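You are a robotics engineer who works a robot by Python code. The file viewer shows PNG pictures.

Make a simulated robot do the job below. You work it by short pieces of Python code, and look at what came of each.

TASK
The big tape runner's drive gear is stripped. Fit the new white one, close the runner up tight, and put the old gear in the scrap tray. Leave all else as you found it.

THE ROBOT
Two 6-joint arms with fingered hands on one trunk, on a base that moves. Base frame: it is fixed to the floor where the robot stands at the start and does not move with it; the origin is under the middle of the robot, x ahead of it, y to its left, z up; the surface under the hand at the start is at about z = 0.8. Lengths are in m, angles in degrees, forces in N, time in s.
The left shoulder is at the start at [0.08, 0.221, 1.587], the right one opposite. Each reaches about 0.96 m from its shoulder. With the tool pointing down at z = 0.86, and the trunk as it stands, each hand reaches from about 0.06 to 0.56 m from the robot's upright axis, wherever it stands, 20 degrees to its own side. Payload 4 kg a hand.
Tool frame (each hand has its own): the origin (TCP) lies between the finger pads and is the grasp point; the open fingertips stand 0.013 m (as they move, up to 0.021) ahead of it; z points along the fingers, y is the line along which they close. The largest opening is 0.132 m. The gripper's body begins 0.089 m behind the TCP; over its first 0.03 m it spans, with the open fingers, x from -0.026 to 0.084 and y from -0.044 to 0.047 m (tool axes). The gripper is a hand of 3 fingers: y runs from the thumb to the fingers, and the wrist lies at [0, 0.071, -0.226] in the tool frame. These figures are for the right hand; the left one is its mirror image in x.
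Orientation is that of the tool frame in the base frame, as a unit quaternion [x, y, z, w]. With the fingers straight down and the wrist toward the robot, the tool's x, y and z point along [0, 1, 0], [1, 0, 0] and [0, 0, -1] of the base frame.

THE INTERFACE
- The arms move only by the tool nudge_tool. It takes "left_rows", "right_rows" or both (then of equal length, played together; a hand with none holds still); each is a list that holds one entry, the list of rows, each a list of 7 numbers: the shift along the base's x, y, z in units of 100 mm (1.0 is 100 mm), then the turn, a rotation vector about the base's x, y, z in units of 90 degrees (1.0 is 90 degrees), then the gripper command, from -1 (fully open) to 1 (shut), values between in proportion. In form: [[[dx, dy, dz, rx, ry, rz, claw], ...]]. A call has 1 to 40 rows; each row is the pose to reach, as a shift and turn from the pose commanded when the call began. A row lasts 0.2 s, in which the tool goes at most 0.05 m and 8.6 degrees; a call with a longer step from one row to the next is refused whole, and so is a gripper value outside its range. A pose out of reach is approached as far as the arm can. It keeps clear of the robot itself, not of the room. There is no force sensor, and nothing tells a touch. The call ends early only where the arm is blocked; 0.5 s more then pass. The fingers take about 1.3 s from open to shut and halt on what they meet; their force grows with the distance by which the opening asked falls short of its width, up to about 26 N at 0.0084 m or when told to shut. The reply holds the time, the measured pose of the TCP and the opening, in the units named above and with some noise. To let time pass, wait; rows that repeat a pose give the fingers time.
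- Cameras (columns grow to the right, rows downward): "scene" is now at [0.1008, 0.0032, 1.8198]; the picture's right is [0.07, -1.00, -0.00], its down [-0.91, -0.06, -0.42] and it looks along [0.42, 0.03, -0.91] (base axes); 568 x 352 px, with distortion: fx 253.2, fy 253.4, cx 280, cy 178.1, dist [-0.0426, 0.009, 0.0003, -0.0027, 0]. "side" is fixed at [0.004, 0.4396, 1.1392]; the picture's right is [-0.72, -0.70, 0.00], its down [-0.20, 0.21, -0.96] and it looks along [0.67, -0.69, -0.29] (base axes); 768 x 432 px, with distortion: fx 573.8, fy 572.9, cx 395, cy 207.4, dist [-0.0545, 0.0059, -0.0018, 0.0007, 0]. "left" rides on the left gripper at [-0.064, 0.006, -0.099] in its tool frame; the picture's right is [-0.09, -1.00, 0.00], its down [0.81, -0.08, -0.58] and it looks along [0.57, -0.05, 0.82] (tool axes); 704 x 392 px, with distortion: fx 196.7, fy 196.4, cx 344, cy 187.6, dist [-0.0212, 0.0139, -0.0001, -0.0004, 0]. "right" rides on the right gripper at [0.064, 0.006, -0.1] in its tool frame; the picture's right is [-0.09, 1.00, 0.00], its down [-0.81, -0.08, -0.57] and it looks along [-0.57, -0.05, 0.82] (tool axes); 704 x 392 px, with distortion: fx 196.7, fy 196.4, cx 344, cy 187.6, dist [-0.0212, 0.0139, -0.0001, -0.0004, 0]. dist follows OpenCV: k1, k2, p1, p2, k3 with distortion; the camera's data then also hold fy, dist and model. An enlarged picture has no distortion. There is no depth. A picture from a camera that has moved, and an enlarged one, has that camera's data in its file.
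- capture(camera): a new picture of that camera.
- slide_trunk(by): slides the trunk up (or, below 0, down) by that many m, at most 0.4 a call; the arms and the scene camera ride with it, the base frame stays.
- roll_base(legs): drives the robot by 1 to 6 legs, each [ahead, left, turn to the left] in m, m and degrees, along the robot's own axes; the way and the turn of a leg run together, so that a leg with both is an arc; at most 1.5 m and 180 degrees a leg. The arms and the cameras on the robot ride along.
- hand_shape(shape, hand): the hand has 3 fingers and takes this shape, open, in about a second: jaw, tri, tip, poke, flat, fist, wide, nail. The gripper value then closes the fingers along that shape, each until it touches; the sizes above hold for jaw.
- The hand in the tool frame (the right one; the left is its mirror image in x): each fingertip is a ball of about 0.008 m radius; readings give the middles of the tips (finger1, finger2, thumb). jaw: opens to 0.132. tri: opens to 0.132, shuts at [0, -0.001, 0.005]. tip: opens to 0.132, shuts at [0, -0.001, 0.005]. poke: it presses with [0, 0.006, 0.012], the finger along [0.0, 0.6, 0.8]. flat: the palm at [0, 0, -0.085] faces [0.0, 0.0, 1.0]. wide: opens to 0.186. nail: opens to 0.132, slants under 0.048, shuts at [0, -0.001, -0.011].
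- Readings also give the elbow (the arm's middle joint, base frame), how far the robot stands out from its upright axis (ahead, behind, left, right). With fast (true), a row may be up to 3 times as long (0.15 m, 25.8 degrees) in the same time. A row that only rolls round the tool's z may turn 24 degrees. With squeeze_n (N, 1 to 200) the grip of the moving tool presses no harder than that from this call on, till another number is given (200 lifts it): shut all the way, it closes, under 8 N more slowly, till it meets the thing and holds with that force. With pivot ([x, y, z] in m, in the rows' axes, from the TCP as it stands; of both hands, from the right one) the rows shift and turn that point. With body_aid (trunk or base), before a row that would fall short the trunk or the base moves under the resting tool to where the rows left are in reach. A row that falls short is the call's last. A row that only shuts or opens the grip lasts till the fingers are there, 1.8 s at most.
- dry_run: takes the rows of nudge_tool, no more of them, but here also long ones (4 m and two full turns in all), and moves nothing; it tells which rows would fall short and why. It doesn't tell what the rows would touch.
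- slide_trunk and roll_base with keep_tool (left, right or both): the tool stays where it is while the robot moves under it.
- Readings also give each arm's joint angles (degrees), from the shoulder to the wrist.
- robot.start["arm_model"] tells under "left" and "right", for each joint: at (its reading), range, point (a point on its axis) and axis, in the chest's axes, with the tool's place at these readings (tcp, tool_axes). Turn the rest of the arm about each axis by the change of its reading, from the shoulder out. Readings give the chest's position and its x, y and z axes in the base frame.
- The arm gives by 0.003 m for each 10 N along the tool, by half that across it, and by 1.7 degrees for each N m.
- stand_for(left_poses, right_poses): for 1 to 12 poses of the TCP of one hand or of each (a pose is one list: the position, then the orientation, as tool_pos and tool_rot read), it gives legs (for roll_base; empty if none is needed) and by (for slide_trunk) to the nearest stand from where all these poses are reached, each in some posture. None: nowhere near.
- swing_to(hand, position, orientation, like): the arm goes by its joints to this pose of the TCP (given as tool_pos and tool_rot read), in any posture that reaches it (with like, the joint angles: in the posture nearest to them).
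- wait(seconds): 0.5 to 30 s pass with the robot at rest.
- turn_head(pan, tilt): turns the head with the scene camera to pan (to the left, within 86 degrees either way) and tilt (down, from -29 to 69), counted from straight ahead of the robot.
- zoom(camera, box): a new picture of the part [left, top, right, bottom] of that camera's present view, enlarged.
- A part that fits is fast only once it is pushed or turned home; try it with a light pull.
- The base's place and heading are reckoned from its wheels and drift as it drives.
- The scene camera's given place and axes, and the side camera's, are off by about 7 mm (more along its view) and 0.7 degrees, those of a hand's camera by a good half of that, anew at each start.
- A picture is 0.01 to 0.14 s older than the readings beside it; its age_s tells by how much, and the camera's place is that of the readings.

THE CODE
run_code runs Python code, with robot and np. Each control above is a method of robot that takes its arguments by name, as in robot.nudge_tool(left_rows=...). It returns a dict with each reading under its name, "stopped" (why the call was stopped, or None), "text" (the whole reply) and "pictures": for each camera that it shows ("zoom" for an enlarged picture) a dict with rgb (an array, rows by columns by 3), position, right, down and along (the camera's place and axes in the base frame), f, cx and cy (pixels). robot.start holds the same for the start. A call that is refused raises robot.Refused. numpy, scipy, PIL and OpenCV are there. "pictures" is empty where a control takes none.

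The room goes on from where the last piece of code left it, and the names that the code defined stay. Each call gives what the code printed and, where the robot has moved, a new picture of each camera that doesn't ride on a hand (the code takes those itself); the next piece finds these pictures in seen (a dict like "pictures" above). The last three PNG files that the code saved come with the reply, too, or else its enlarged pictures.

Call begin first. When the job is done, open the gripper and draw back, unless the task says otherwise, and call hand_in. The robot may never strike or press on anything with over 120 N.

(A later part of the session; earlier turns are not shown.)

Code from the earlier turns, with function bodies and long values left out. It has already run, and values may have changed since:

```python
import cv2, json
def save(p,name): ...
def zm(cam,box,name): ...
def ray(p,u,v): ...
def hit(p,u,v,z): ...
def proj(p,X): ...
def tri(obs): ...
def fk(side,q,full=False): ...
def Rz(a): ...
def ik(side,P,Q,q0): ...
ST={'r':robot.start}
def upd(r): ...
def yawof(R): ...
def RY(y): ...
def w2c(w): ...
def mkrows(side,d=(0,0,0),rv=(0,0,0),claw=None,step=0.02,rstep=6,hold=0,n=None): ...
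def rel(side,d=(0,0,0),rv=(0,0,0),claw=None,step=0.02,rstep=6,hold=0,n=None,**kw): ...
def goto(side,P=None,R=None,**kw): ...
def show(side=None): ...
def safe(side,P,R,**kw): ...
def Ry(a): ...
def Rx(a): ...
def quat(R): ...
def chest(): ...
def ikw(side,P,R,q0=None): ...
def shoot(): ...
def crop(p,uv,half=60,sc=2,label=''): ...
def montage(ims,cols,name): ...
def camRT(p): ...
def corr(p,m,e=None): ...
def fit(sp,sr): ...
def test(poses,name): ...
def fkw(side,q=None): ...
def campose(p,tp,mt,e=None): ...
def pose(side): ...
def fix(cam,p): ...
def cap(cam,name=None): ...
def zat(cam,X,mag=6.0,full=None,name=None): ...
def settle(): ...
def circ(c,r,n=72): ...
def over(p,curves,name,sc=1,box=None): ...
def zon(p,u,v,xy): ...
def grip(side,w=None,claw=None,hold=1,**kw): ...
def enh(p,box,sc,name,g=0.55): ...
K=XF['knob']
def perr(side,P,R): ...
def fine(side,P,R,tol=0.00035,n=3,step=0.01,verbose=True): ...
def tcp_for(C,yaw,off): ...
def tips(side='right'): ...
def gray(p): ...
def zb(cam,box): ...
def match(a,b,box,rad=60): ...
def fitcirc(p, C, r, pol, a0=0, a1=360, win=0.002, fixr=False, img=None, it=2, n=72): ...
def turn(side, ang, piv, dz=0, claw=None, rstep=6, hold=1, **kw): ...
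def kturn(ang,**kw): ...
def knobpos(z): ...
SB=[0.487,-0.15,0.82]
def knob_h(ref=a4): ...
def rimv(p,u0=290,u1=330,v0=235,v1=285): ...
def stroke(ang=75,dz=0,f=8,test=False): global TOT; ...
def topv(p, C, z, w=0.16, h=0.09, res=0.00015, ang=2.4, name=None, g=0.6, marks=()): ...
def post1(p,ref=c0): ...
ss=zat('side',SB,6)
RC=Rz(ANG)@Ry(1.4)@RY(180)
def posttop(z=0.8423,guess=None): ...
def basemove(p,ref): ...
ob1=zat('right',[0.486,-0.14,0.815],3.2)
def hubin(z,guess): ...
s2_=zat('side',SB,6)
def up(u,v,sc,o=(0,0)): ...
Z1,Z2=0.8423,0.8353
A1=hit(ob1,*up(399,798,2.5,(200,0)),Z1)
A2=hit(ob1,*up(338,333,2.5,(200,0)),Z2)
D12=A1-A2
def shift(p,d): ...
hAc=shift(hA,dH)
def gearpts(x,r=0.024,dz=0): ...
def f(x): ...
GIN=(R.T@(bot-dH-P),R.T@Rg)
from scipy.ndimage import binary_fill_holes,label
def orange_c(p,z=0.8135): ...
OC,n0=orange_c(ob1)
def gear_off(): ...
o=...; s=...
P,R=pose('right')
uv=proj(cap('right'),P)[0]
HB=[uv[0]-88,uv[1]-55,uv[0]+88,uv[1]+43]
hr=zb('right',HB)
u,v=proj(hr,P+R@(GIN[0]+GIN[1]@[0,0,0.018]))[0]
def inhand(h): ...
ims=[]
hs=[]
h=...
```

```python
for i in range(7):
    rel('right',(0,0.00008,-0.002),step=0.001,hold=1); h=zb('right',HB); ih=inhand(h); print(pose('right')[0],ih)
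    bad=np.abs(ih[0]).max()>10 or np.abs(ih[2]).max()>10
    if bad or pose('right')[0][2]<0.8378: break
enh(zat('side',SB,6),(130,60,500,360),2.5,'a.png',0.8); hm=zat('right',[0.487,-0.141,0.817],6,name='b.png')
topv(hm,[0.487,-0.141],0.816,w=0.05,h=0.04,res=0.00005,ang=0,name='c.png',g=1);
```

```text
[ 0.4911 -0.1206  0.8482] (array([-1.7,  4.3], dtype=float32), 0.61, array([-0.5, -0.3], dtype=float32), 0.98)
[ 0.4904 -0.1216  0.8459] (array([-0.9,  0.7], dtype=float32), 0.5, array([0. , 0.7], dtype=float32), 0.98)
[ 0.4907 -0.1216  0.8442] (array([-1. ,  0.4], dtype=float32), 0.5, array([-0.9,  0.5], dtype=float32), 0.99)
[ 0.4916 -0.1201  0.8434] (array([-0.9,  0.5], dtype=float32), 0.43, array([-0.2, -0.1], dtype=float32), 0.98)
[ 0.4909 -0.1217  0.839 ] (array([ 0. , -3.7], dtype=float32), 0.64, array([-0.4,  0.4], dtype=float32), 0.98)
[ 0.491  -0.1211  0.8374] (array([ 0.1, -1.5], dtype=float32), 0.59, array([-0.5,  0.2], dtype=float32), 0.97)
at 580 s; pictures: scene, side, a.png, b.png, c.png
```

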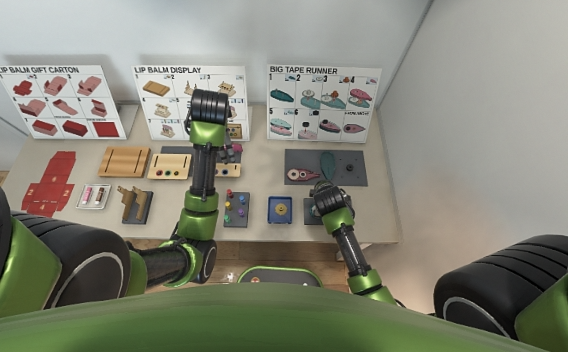

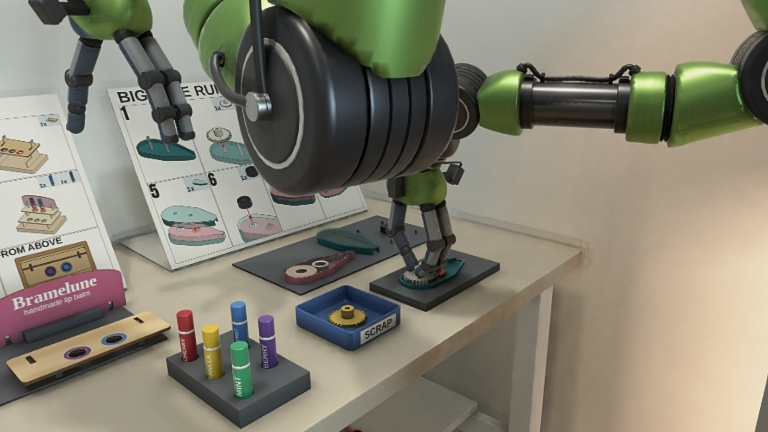

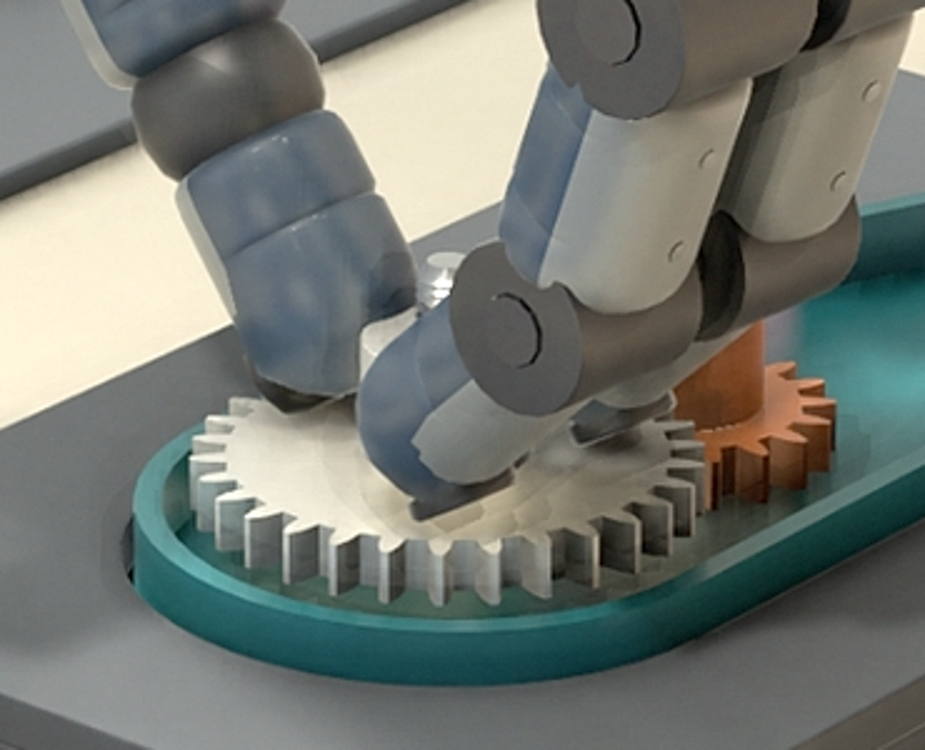

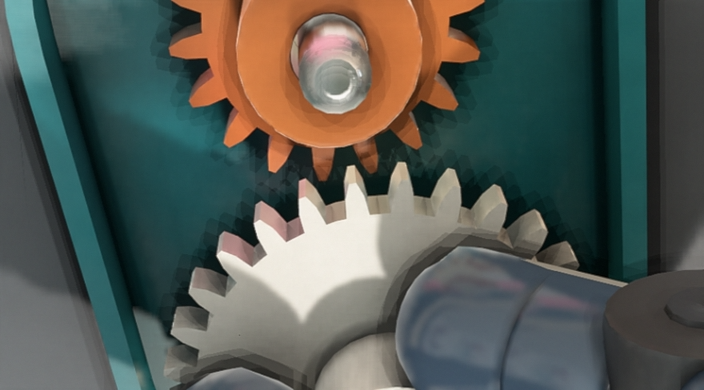

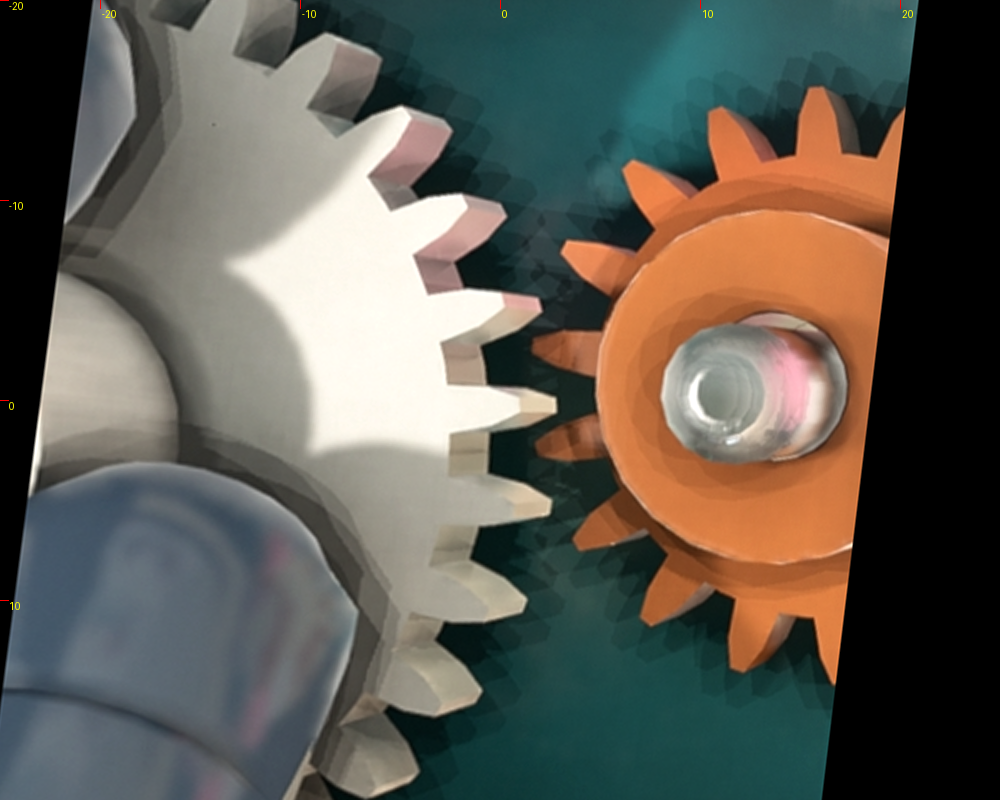

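```python
for i in range(6):
    rel('right',(0,0,-0.0016),step=0.001,hold=1); h=zb('right',HB); ih=inhand(h); print(pose('right')[0],ih[2:],ST['r']['right_fingertips'])
    if pose('right')[0][2]<0.8285: break
grip('right',0.019,squeeze_n=4,hold=2); rel('right',(0,0,0.03),step=0.004); grip('right',0.06)
safe('right',[0.487,-0.115,0.875],RY(180)); settle()
s=zat('side',SB,6); ob2=zat('right',[0.486,-0.14,0.815],3.2)
over(s,[circ([A1[0],A1[1],0.827],0.008),circ([A2[0],A2[1],0.827],0.008),circ([A1[0],A1[1],0.815],0.0238)],'a.png',2.5,(150,100,620,360))
topv(ob2,[0.486,-0.14],0.8155,w=0.1,h=0.07,res=0.0001,ang=0,name='b.png',g=1);
```

```text
[ 0.4921 -0.1211  0.8353] (array([-0.1,  0.4], dtype=float32), 0.97) [[0.0115, 0.0138, 0.0046], [-0.0124, 0.015, 0.0053], [-0.0006, -0.0103, 0.0031]]
[ 0.4915 -0.1212  0.8334] (array([-0.3,  0.6], dtype=float32), 0.97) [[0.0115, 0.0138, 0.0046], [-0.0124, 0.015, 0.0053], [-0.0006, -0.0103, 0.0031]]
[ 0.4914 -0.1205  0.8329] (array([-0.7,  0.1], dtype=float32), 0.96) [[0.0115, 0.0138, 0.0046], [-0.0124, 0.015, 0.0053], [-0.0006, -0.0103, 0.0031]]
[ 0.4912 -0.1203  0.8317] (array([-0.9,  0.4], dtype=float32), 0.93) [[0.0115, 0.0138, 0.0046], [-0.0124, 0.015, 0.0053], [-0.0006, -0.0103, 0.0031]]
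[ 0.4917 -0.1214  0.83  ] (array([1. , 1.1], dtype=float32), 0.88) [[0.0115, 0.0138, 0.0046], [-0.0124, 0.015, 0.0053], [-0.0006, -0.0103, 0.0031]]
[ 0.492  -0.1211  0.8301] (array([1.7, 1.3], dtype=float32), 0.87) [[0.0115, 0.0138, 0.0046], [-0.0124, 0.015, 0.0053], [-0.0006, -0.0103, 0.0031]]
at 590 s; pictures: scene, side, a.png, b.png
```

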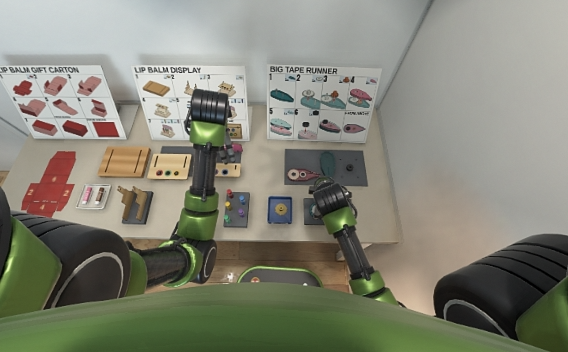

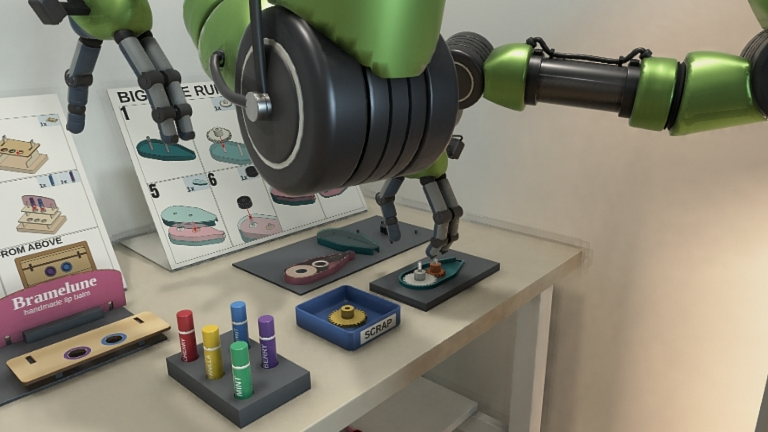

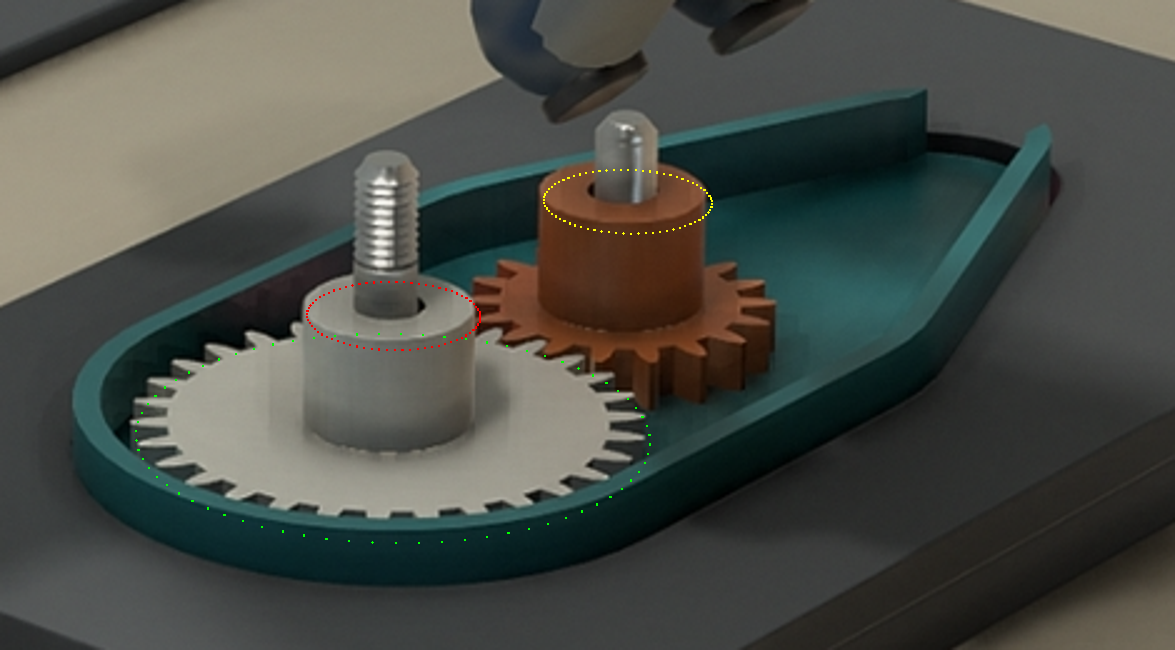

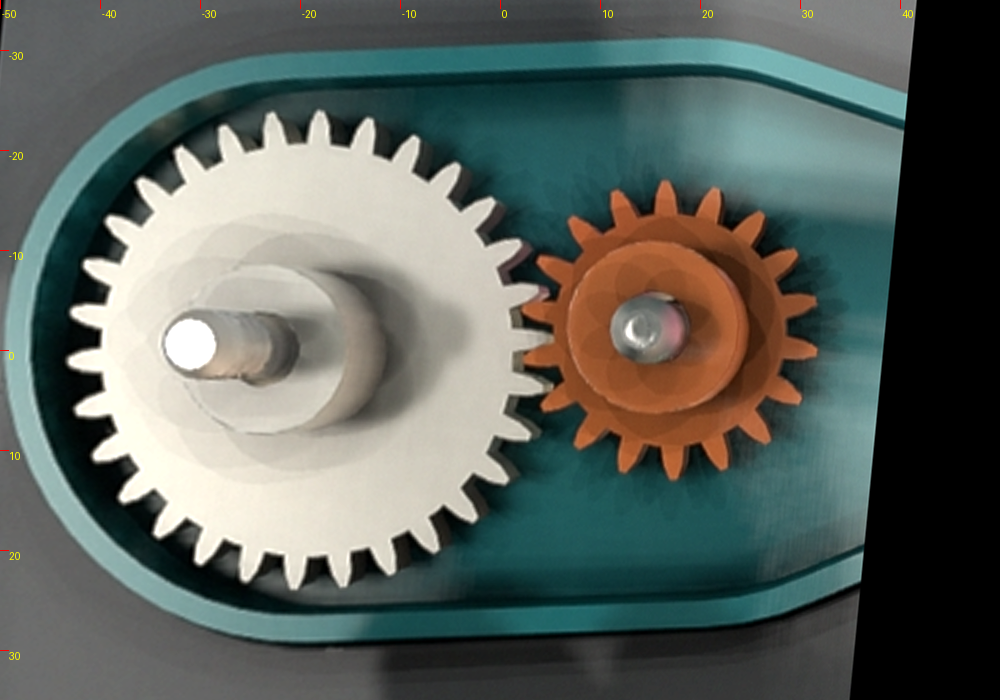

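```python
grip('right',0.064)
safe('right',[0.627,-0.045,0.86],RC); settle()
hc=zat('right',[0.627,-0.06,0.817],2.0)
ZC=0.8172
C1,r1,e1=fitcirc(hc,[0.6285,-0.0235,ZC],0.009,1,win=0.004,it=3); C2,r2,e2=fitcirc(hc,[0.6295,-0.0595,ZC],0.009,1,win=0.004,it=3); print(C1,r1,e1,C2,r2,e2)
topv(hc,[0.628,-0.055],ZC,w=0.15,h=0.07,res=0.00012,ang=0,name='a.png',marks=[circ(C1,r1),circ(C2,r2)]);
```

```text
[ 0.6291 -0.0254  0.8172] 0.008395607903127692 0.048836125751661706 [ 0.6307 -0.0616  0.8172] 0.008428276559706323 0.03213718182119938
at 593 s; pictures: scene, side, a.png
```

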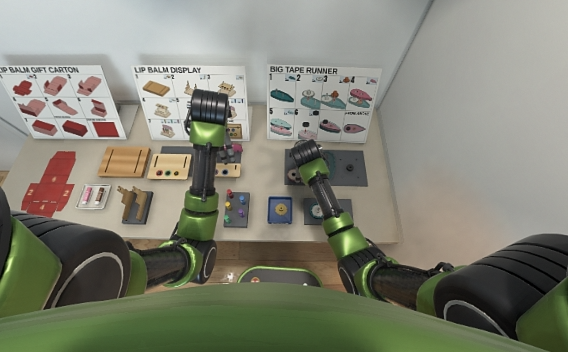

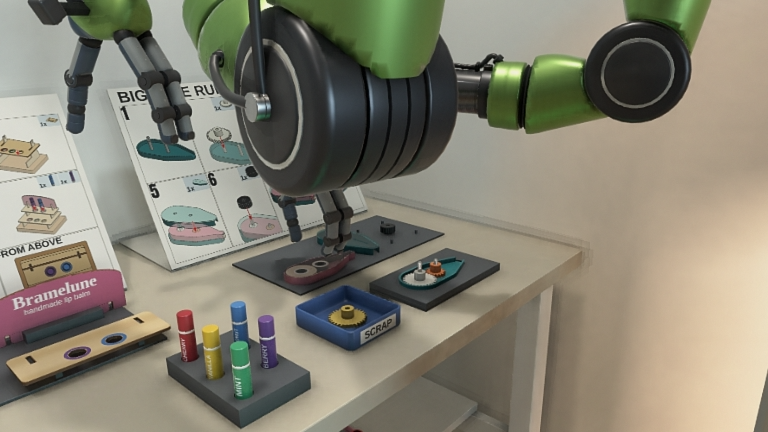

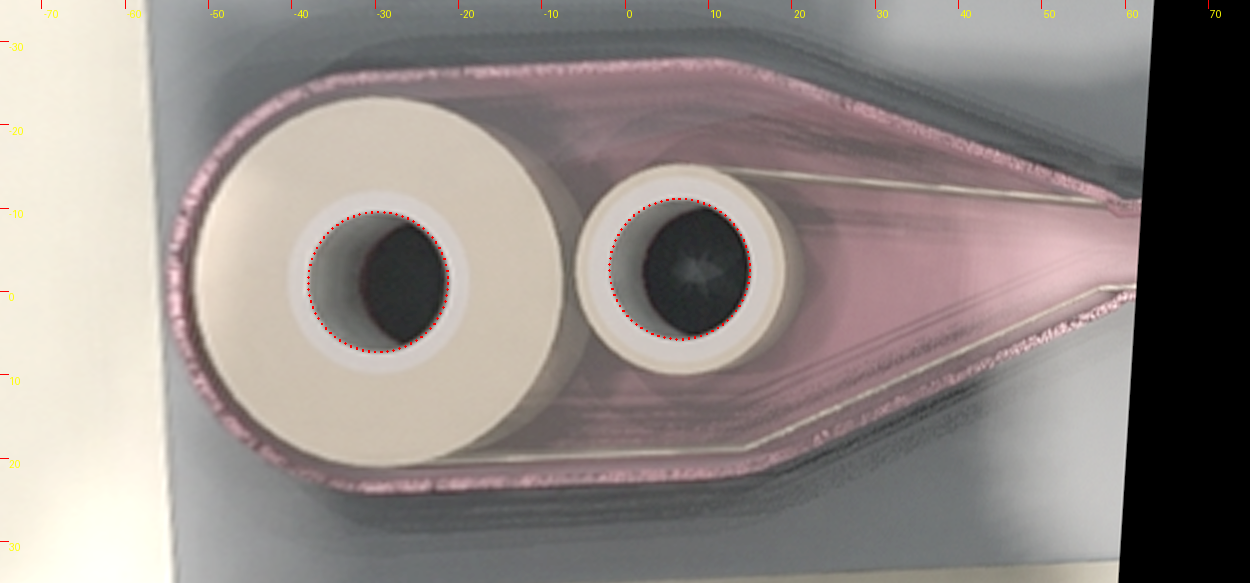

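```python
d=C2-C1; a=np.degrees(np.arctan2(d[0],-d[1])); print(a); ex=d/np.linalg.norm(d)
RC=Rz(a)@Ry(1.4)@RY(180); CGc=C1+0.021*ex; CGc[2]=0
grip('right',0.06)
fine('right',CGc+[0,0,0.832],RC,n=1,step=0.008)
fine('right',CGc+[0,0,0.8196],RC,n=1,step=0.003); print(tips())
q0=zat('side',[0.63,-0.06,0.815],6); h0=zat('right',pose('right')[0],2.6)
r=grip('right',claw=1,squeeze_n=2.5,hold=3); print(r['right_grip_width'],r['right_fingertips']); show('right'); print(tips())
rel('right',(0,0,0.008),step=0.002,hold=2); r=ST['r']; print(r['right_grip_width'],r['right_fingertips'])
q1=zat('side',[0.63,-0.06,0.815],6); h1=zat('right',pose('right')[0],2.6)
montage([enh(q0,(100,40,668,360),1.6,None),enh(q1,(100,40,668,360),1.6,None)],1,'a.png')
montage([enh(h0,(0,0,704,390),1.2,None),enh(h1,(0,0,704,390),1.2,None)],1,'b.png')
```

```text
2.4400419788089796
fine [-0.1  -2.46 -0.22  0.43] [-0.12  0.71  0.51  0.25]
fine [-0.1  -0.41 -0.97  0.3 ] [-0.58 -0.49 -0.62  0.55]
[array([ 0.5928, -0.0596,  0.8158]), array([ 0.5917, -0.0357,  0.816 ]), array([ 0.6695, -0.0437,  0.8153])]
0.0483 [[0.0126, 0.031, 0.0055], [-0.0121, 0.031, 0.0048], [-0.0002, -0.0339, 0.0035]]
right [ 0.6308 -0.0457  0.8209] yaw -177.9 z [-0.0159  0.0048 -0.9999] w 0.0483 q [-23.9, 6.7, 0.0, 79.6, -17.3, -50.6, -151.3]
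[array([ 0.6002, -0.0594,  0.8158]), array([ 0.5993, -0.0348,  0.8166]), array([ 0.6646, -0.0443,  0.8169])]
0.0478 [[0.0126, 0.031, 0.0055], [-0.0121, 0.031, 0.0048], [-0.0002, -0.0339, 0.0035]]
at 601 s; pictures: scene, side, a.png, b.png
```

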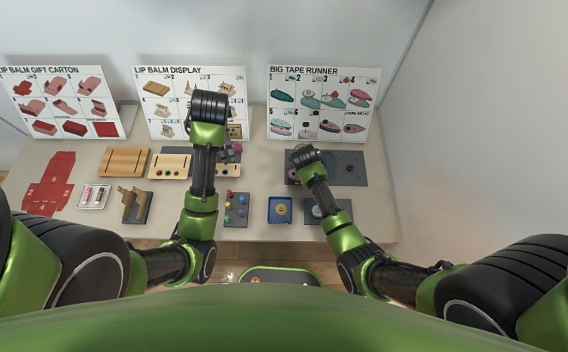

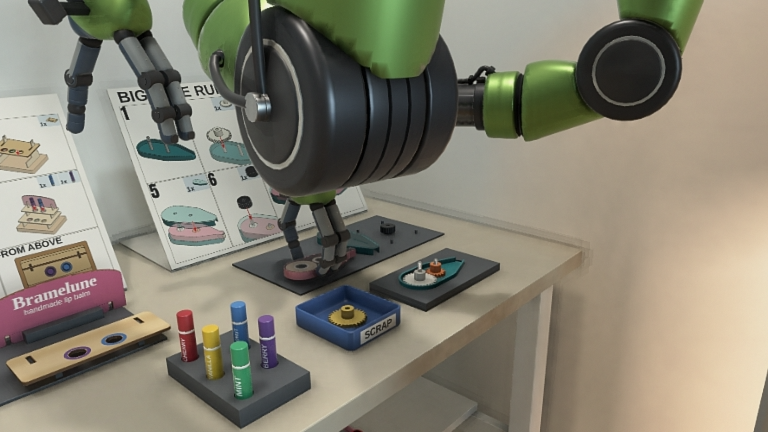

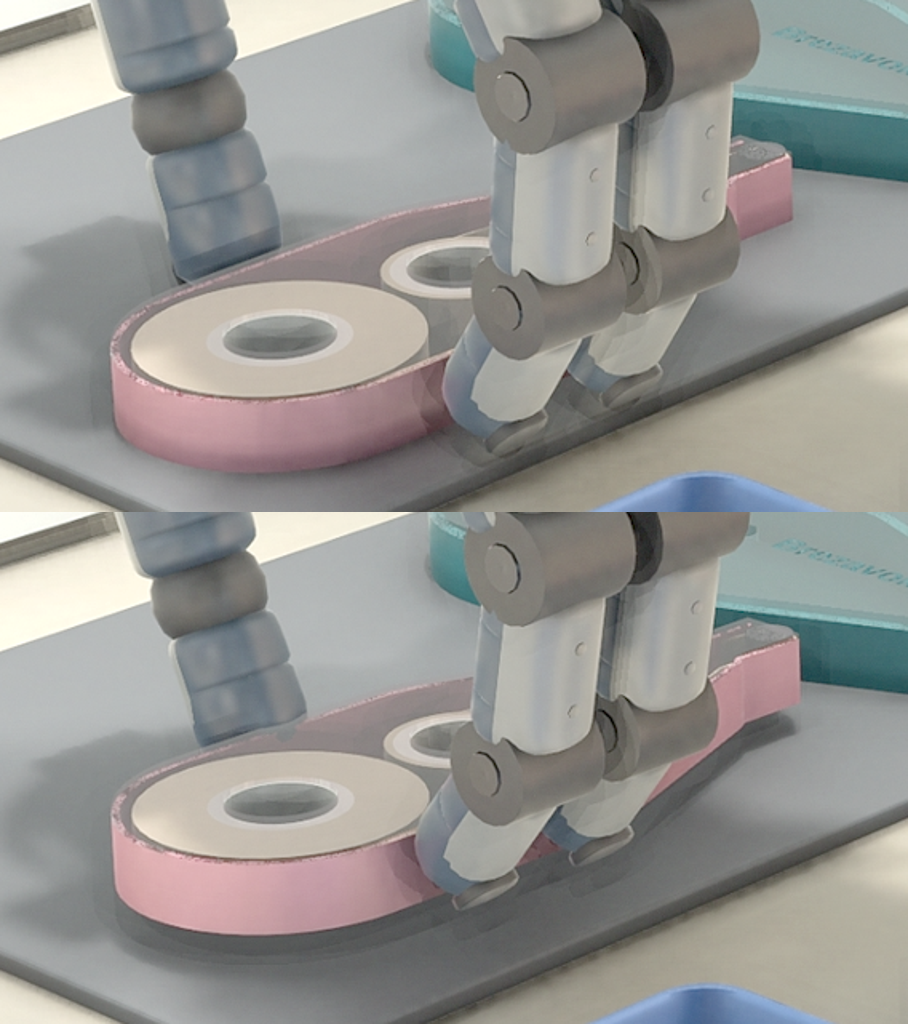

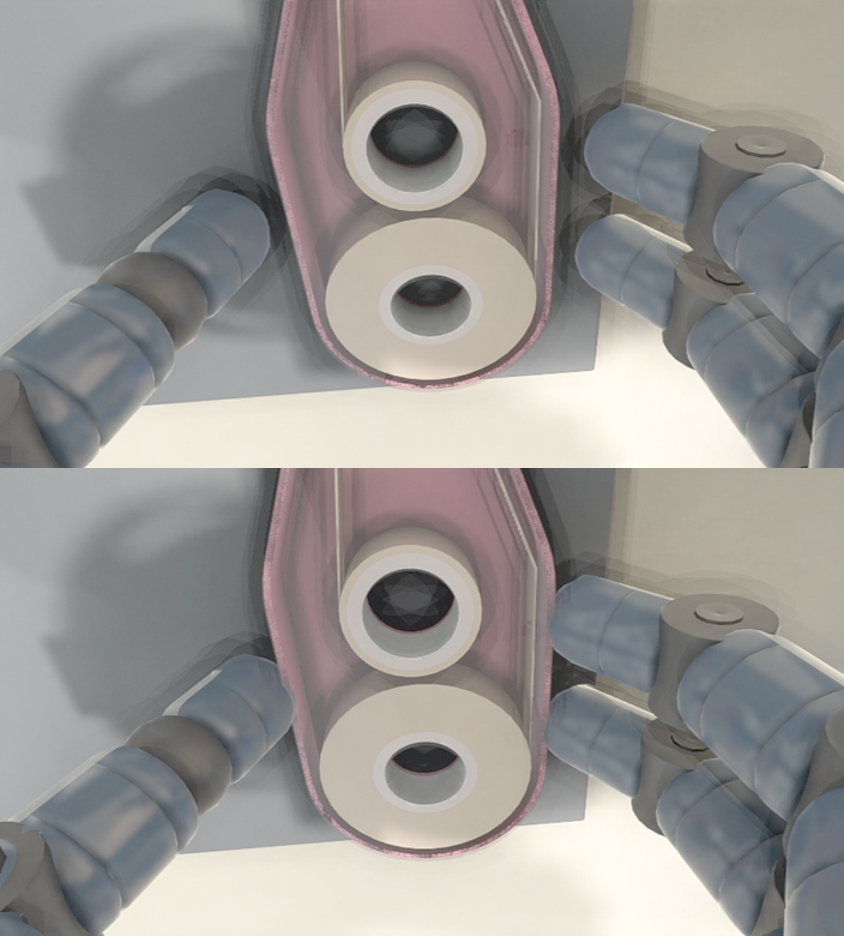

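```python
rel('right',(0,0,0.045),step=0.005)
A1=hit(ob2,*proj(ob2,[A1[0],A1[1],Z1])[0],Z1)
tgt=A1+0.021*(-D12/np.linalg.norm(D12[:2])); tgt[2]=0
RC2=Rz(2.9)@Ry(1.4)@RY(180)
safe('right',tgt+[0,0,0.873],RC2,step=0.008); goto('right',tgt+[0,0,0.866],RC2,step=0.003,hold=2); show('right'); print(ST['r']['right_fingertips'])
P,R=pose('right'); h=zat('right',P+[0,0.0,-0.005],3.0); s=zat('side',SB,6)
zc=P[2]-0.0035
C1,r1,e1=fitcirc(h,[A1[0],A1[1],zc],0.0084,1,win=0.003,it=3); C2,r2,e2=fitcirc(h,[A2[0],A2[1],zc],0.0084,1,win=0.003,it=3); print(C1,r1,e1,C2,r2,e2)
over(h,[circ(C1,r1),circ(C2,r2),[A1],[A2]],'a.png',1.6); over(s,[circ(C1,r1),circ(C2,r2),[A1],[A2]],'b.png',2.4,(130,0,620,340));
```

```text
right [ 0.4857 -0.1424  0.8652] yaw -177.0 z [-0.0266  0.0031 -0.9996] w 0.0478 q [-16.8, -19.8, 0.0, 113.3, -10.0, -56.3, -163.3]
[[0.0126, 0.031, 0.0055], [-0.0121, 0.031, 0.0048], [-0.0002, -0.0339, 0.0035]]
[ 0.4855 -0.122   0.8617] 0.008589922658439322 0.0568936663004364 [ 0.4871 -0.1587  0.8617] 0.008487773208661566 0.030122410895853415
at 609 s; pictures: scene, side, a.png, b.png
```

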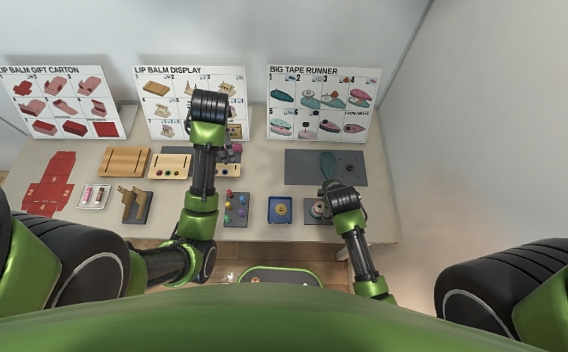

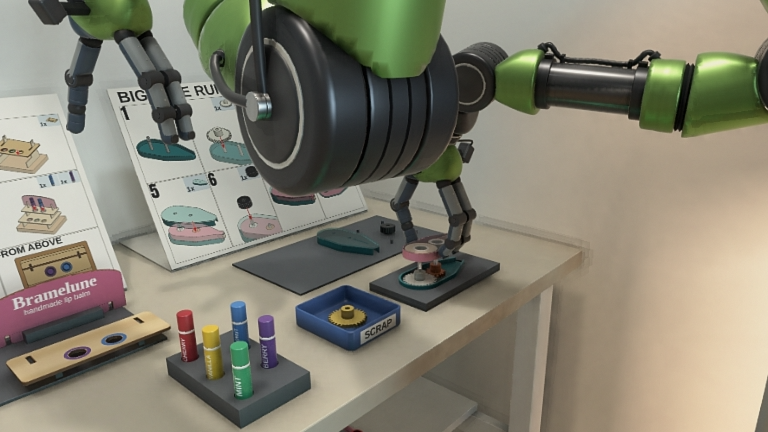

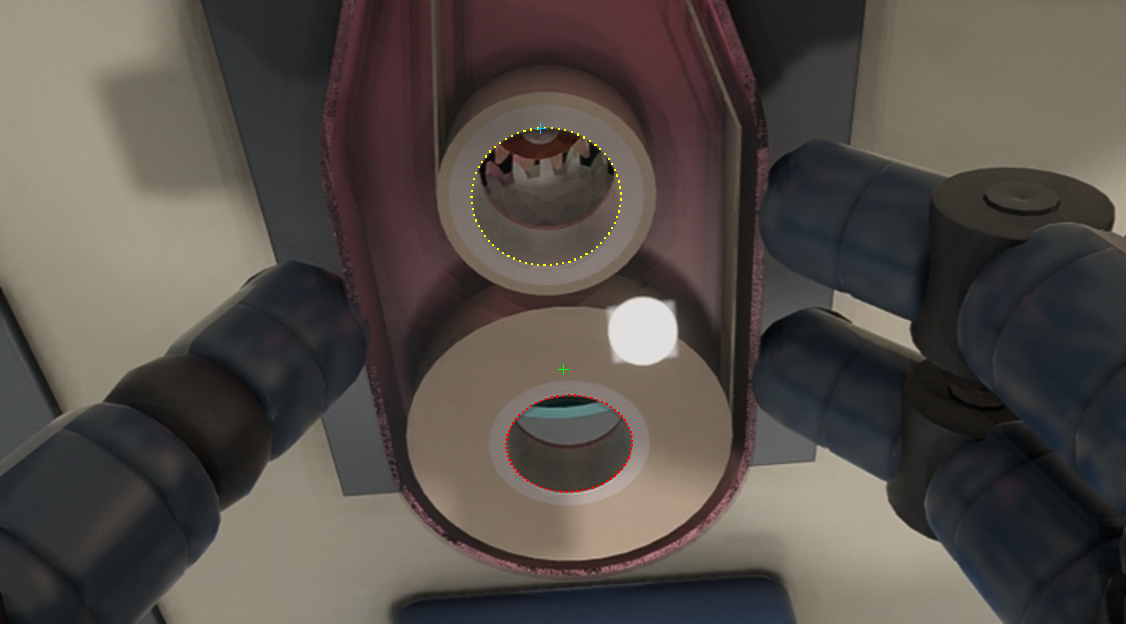

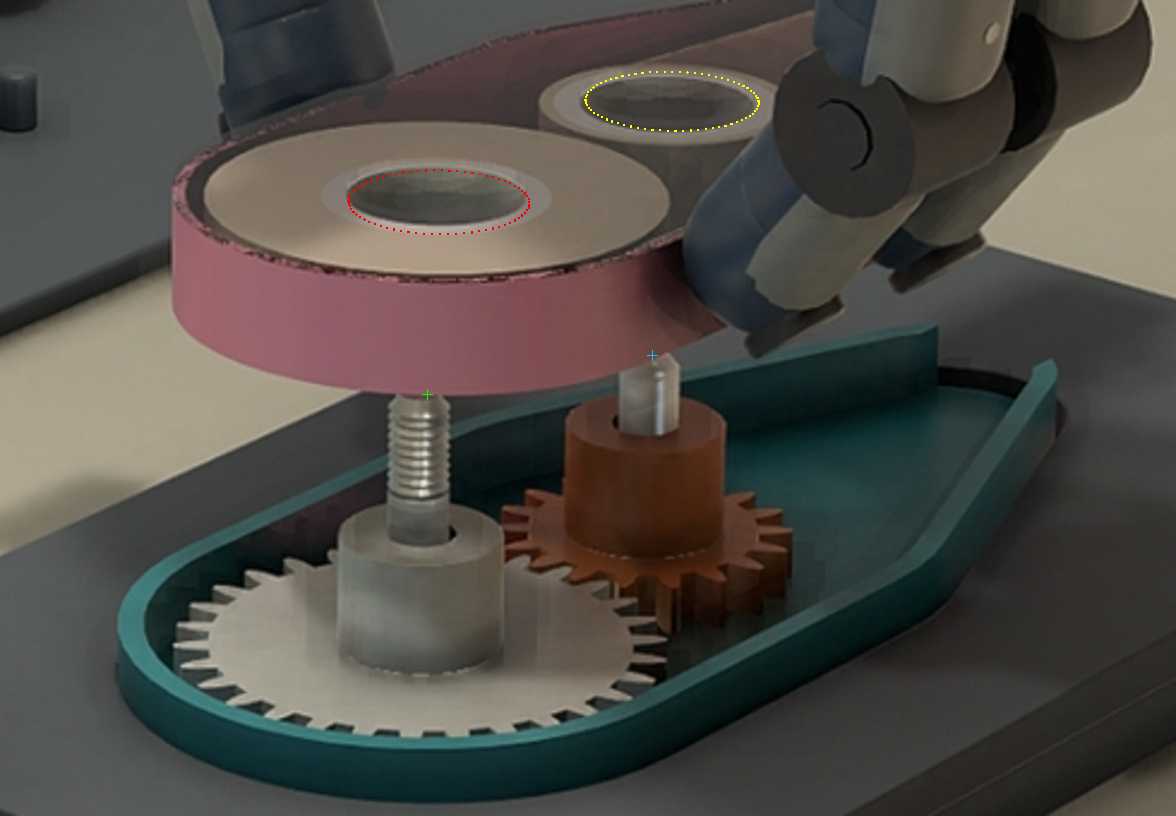

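```python
rel('right',(0.0002,0.0016,0),hold=1); rel('right',(0,0,0.8475-pose('right')[0][2]),step=0.002,hold=2); show('right')
def blob(p,X,rad=22):
    u,v=proj(p,X)[0]; g=gray(p); u0,v0=int(u-rad),int(v-rad); a=g[v0:v0+2*rad,u0:u0+2*rad]; m=a>a.max()*0.9; L,n=label(m); m=L==np.argmax(np.bincount(L[m])); yy,xx=np.nonzero(m); return xx.mean()+u0,yy.mean()+v0
def cas_meas(names=('a.png','b.png')):
    P,R=pose('right'); h=zat('right',P+[0,0.003,-0.005],3.6); s=zat('side',SB,6); zc=P[2]-0.0031
    C1,r1,e1=fitcirc(h,[A1[0],A1[1],zc],0.0084,1,win=0.002,it=3); C2,r2,e2=fitcirc(h,[A2[0],A2[1],zc],0.0084,1,win=0.002,it=3); print(C1,r1,e1,C2,r2,e2)
    over(h,[circ(C1,r1),circ(C2,r2),[[C1[0],C1[1],Z1]],[[C2[0],C2[1],Z2]],circ([C2[0],C2[1],0.8278],0.008)],names[0],2.4,(150,0,560,390))
    over(s,[circ(C1,r1),circ(C2,r2)],names[1],2.4,(130,40,620,340)); return h,s,C1,C2
h,s,C1,C2=cas_meas()
```

```text
right [ 0.487  -0.1407  0.848 ] yaw -177.0 z [-0.0249  0.0034 -0.9997] w 0.0478 q [-17.1, -19.4, 0.0, 110.1, -10.6, -53.5, -162.3]
[ 0.4868 -0.1206  0.8449] 0.008560940788737417 0.05232534460927144 [ 0.4884 -0.1572  0.8449] 0.008460070355701413 0.024879187906974055
at 612 s; pictures: scene, side, a.png, b.png
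```

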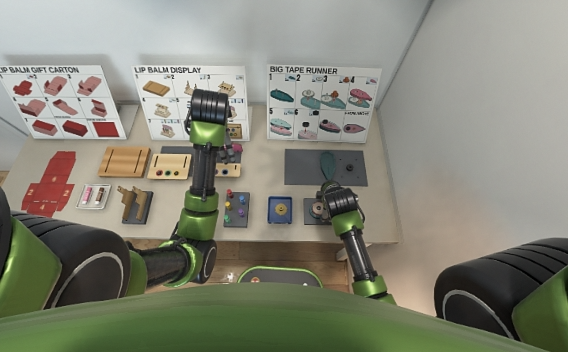

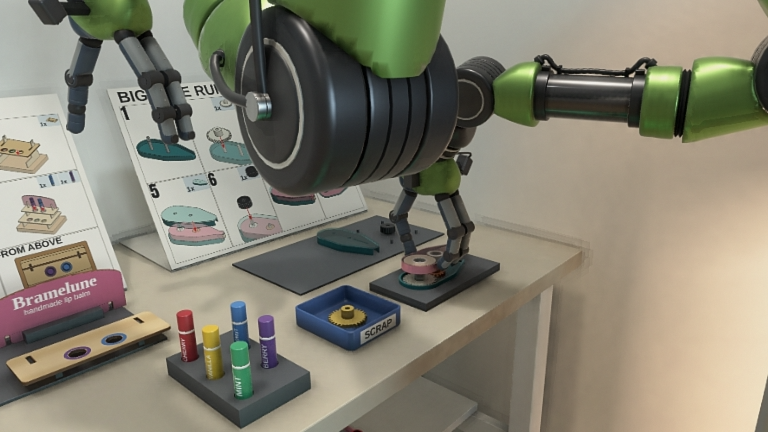

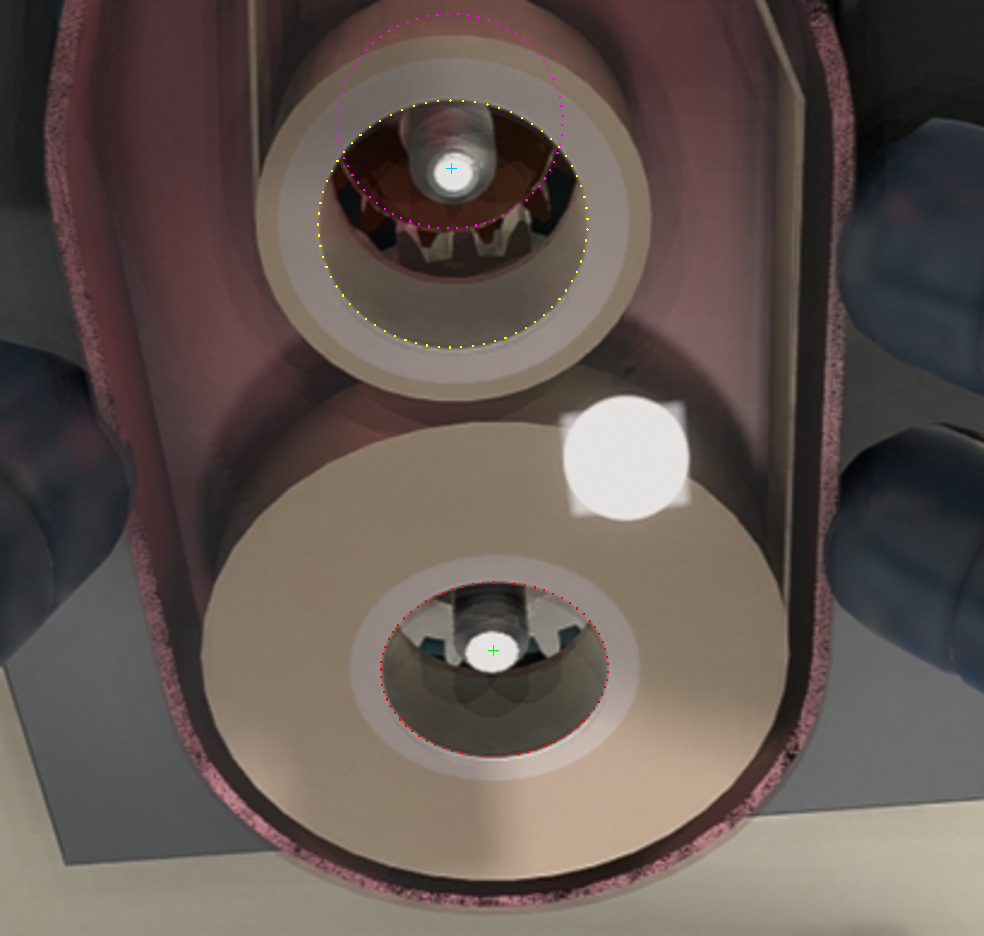

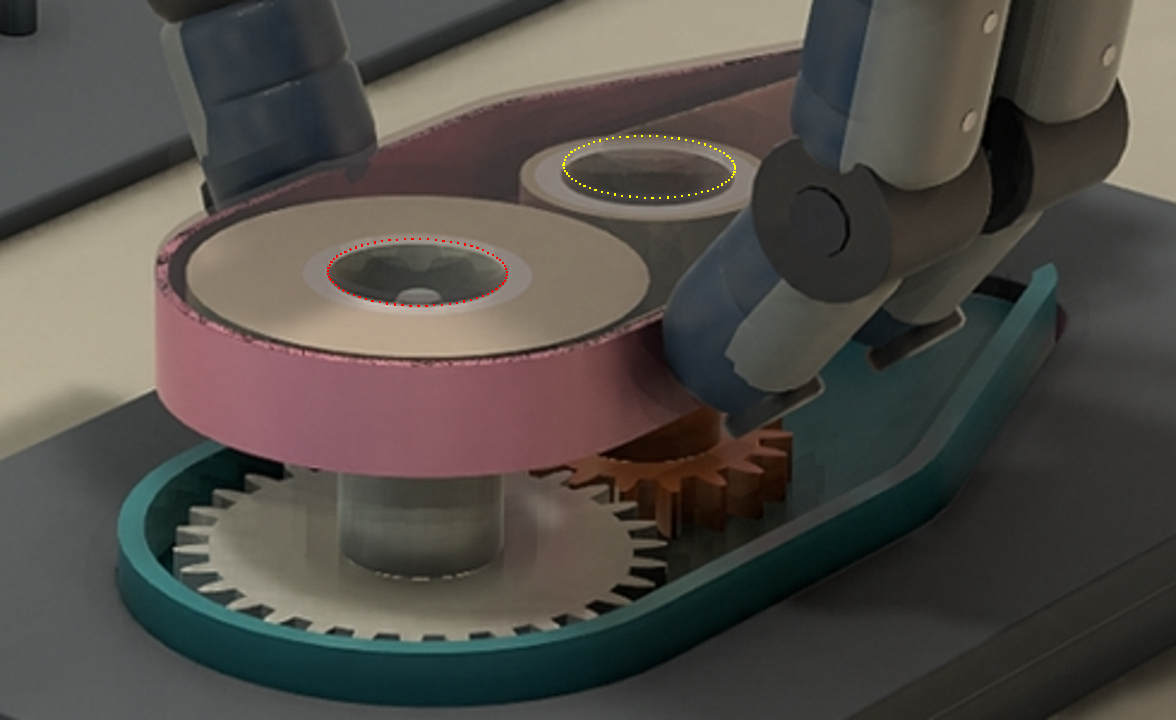

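```python
P,R=pose('right'); uv=proj(cap('right'),P)[0]; HB=[uv[0]-100,uv[1]-56,uv[0]+100,uv[1]+56]
hr=zb('right',HB); u1,v1=proj(hr,C1)[0]; u2,v2=proj(hr,C2)[0]; print(u1,v1,u2,v2)
def inhand(h):
    a,ma=match(hr,h,(int(u1-125),int(v1-30),int(u1-60),int(v1+70)),25); b,mb=match(hr,h,(int(u2+58),int(max(0,v2-40)),int(u2+140),int(v2+20)),25); return np.round(a,1),round(ma,2),np.round(b,1),round(mb,2)
ims=[];hs=[]
for i in range(6):
    rel('right',(0,0,-0.0015),(-0.6 if i==0 else 0,0,0),hold=1,n=2); h=zb('right',HB); ih=inhand(h); print(pose('right')[0],ih)
    bad=np.abs(ih[0]).max()>6 or np.abs(ih[2]).max()>6
    if i in (2,5) or bad: ims.append(enh(zat('side',SB,6),(130,60,620,340),1.6,None,0.8)); hs.append(enh(h,(100,0,600,390),1.4,None,0.8))
    if bad: break
montage(ims,2,'a.png'); montage(hs,2,'b.png')
```

```text
355.67046396362326 276.287605752079 338.9672937832423 96.72672139090022
[ 0.4865 -0.1412  0.8465] (array([0., 0.], dtype=float32), 0.98, array([-0.,  0.], dtype=float32), 1.0)
[ 0.4859 -0.1404  0.8453] (array([ 0., -0.], dtype=float32), 0.98, array([-0. ,  0.1], dtype=float32), 1.0)
[ 0.4853 -0.1405  0.8428] (array([-0.,  0.], dtype=float32), 0.98, array([-0. ,  0.1], dtype=float32), 1.0)
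[ 0.4862 -0.1404  0.8416] (array([ 14.6, -25. ]), 0.58, array([ -6.4, -25. ]), 0.92)
at 616 s; pictures: scene, side, a.png, b.png
```

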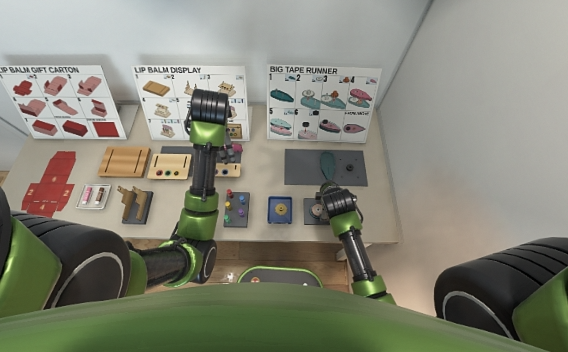

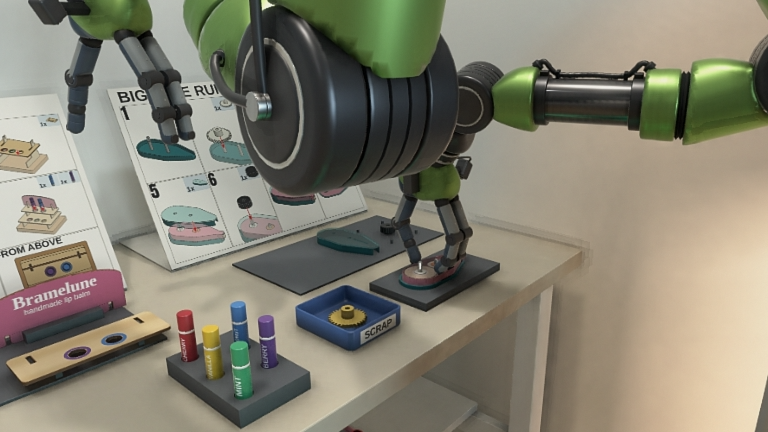

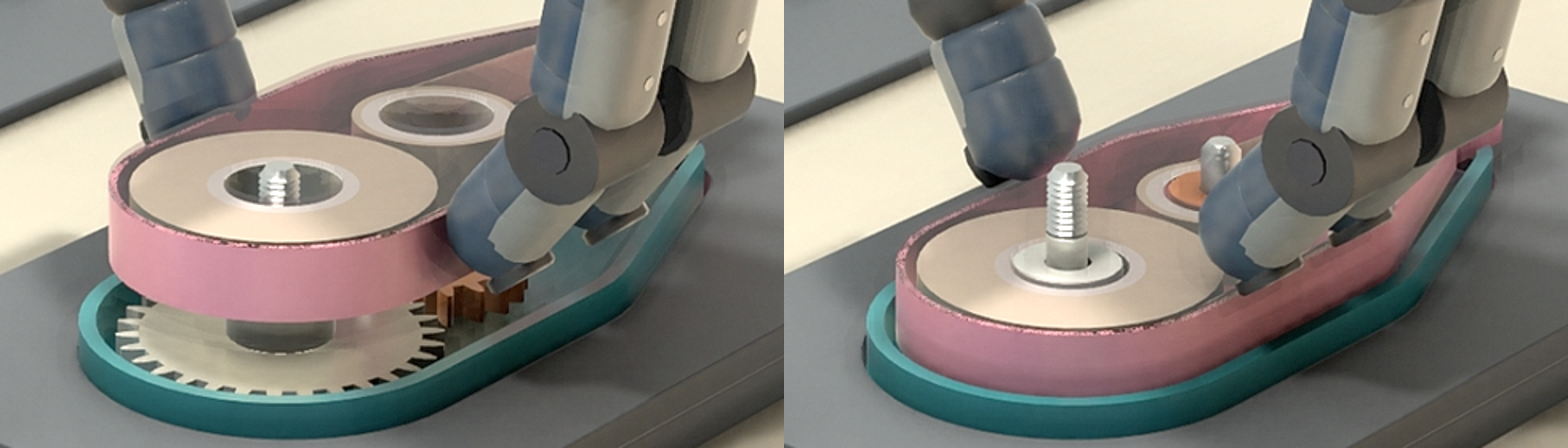

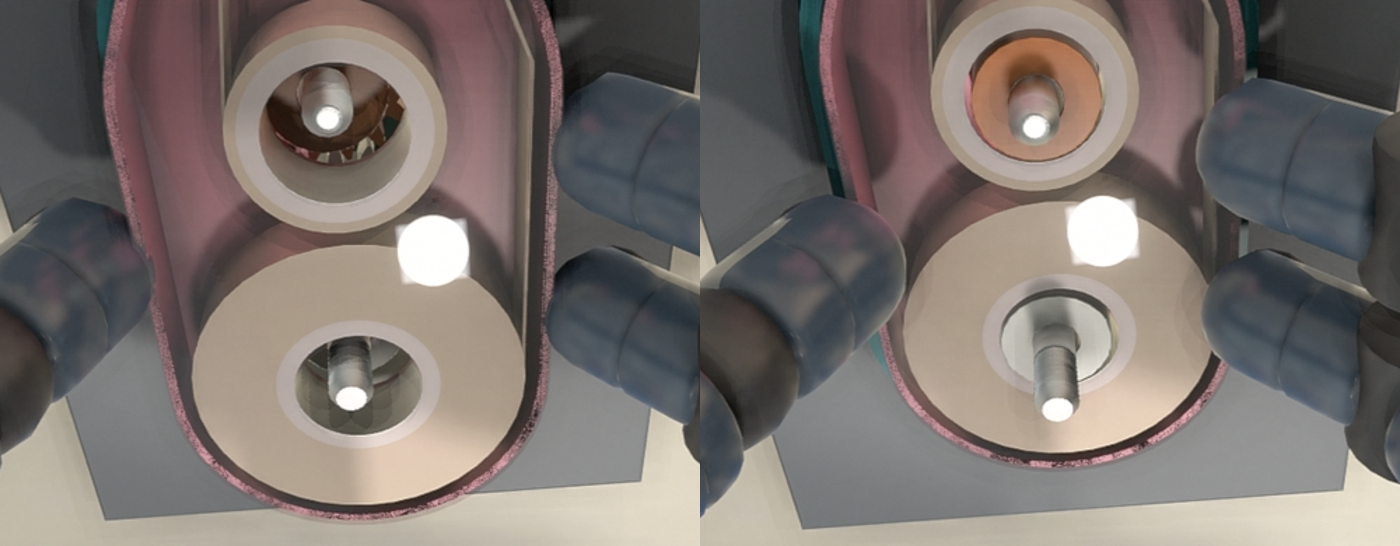

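```python
print(ST['r']['right_grip_width'])
grip('right',0.066,squeeze_n=4,hold=2); rel('right',(0,0,0.03),step=0.006)
safe('right',[0.487,-0.15,0.875],RY(182.4)); settle()
s=zat('side',SB,6); cs2=zat('right',[0.487,-0.158,0.83],1.7)
montage([enh(ss,(150,60,630,340),2,None,0.8),enh(s,(150,60,630,340),2,None,0.8)],1,'a.png')
topv(cs2,K,0.828,w=0.22,h=0.08,name='b.png')
print('round end',match(ss,s,(190,215,330,300),15),'nose',match(ss,s,(530,90,600,150),15),'post',match(ss,s,(292,158,322,200),15))
```

```text
0.0374
round end (array([4.022 , 1.2778], dtype=float32), 0.9029971957206726) nose (array([-0.2336, -0.0901], dtype=float32), 0.8923807740211487) post (array([ 1.0111, -0.1059], dtype=float32), 0.96961510181427)
at 619 s; pictures: scene, side, a.png, b.png
```

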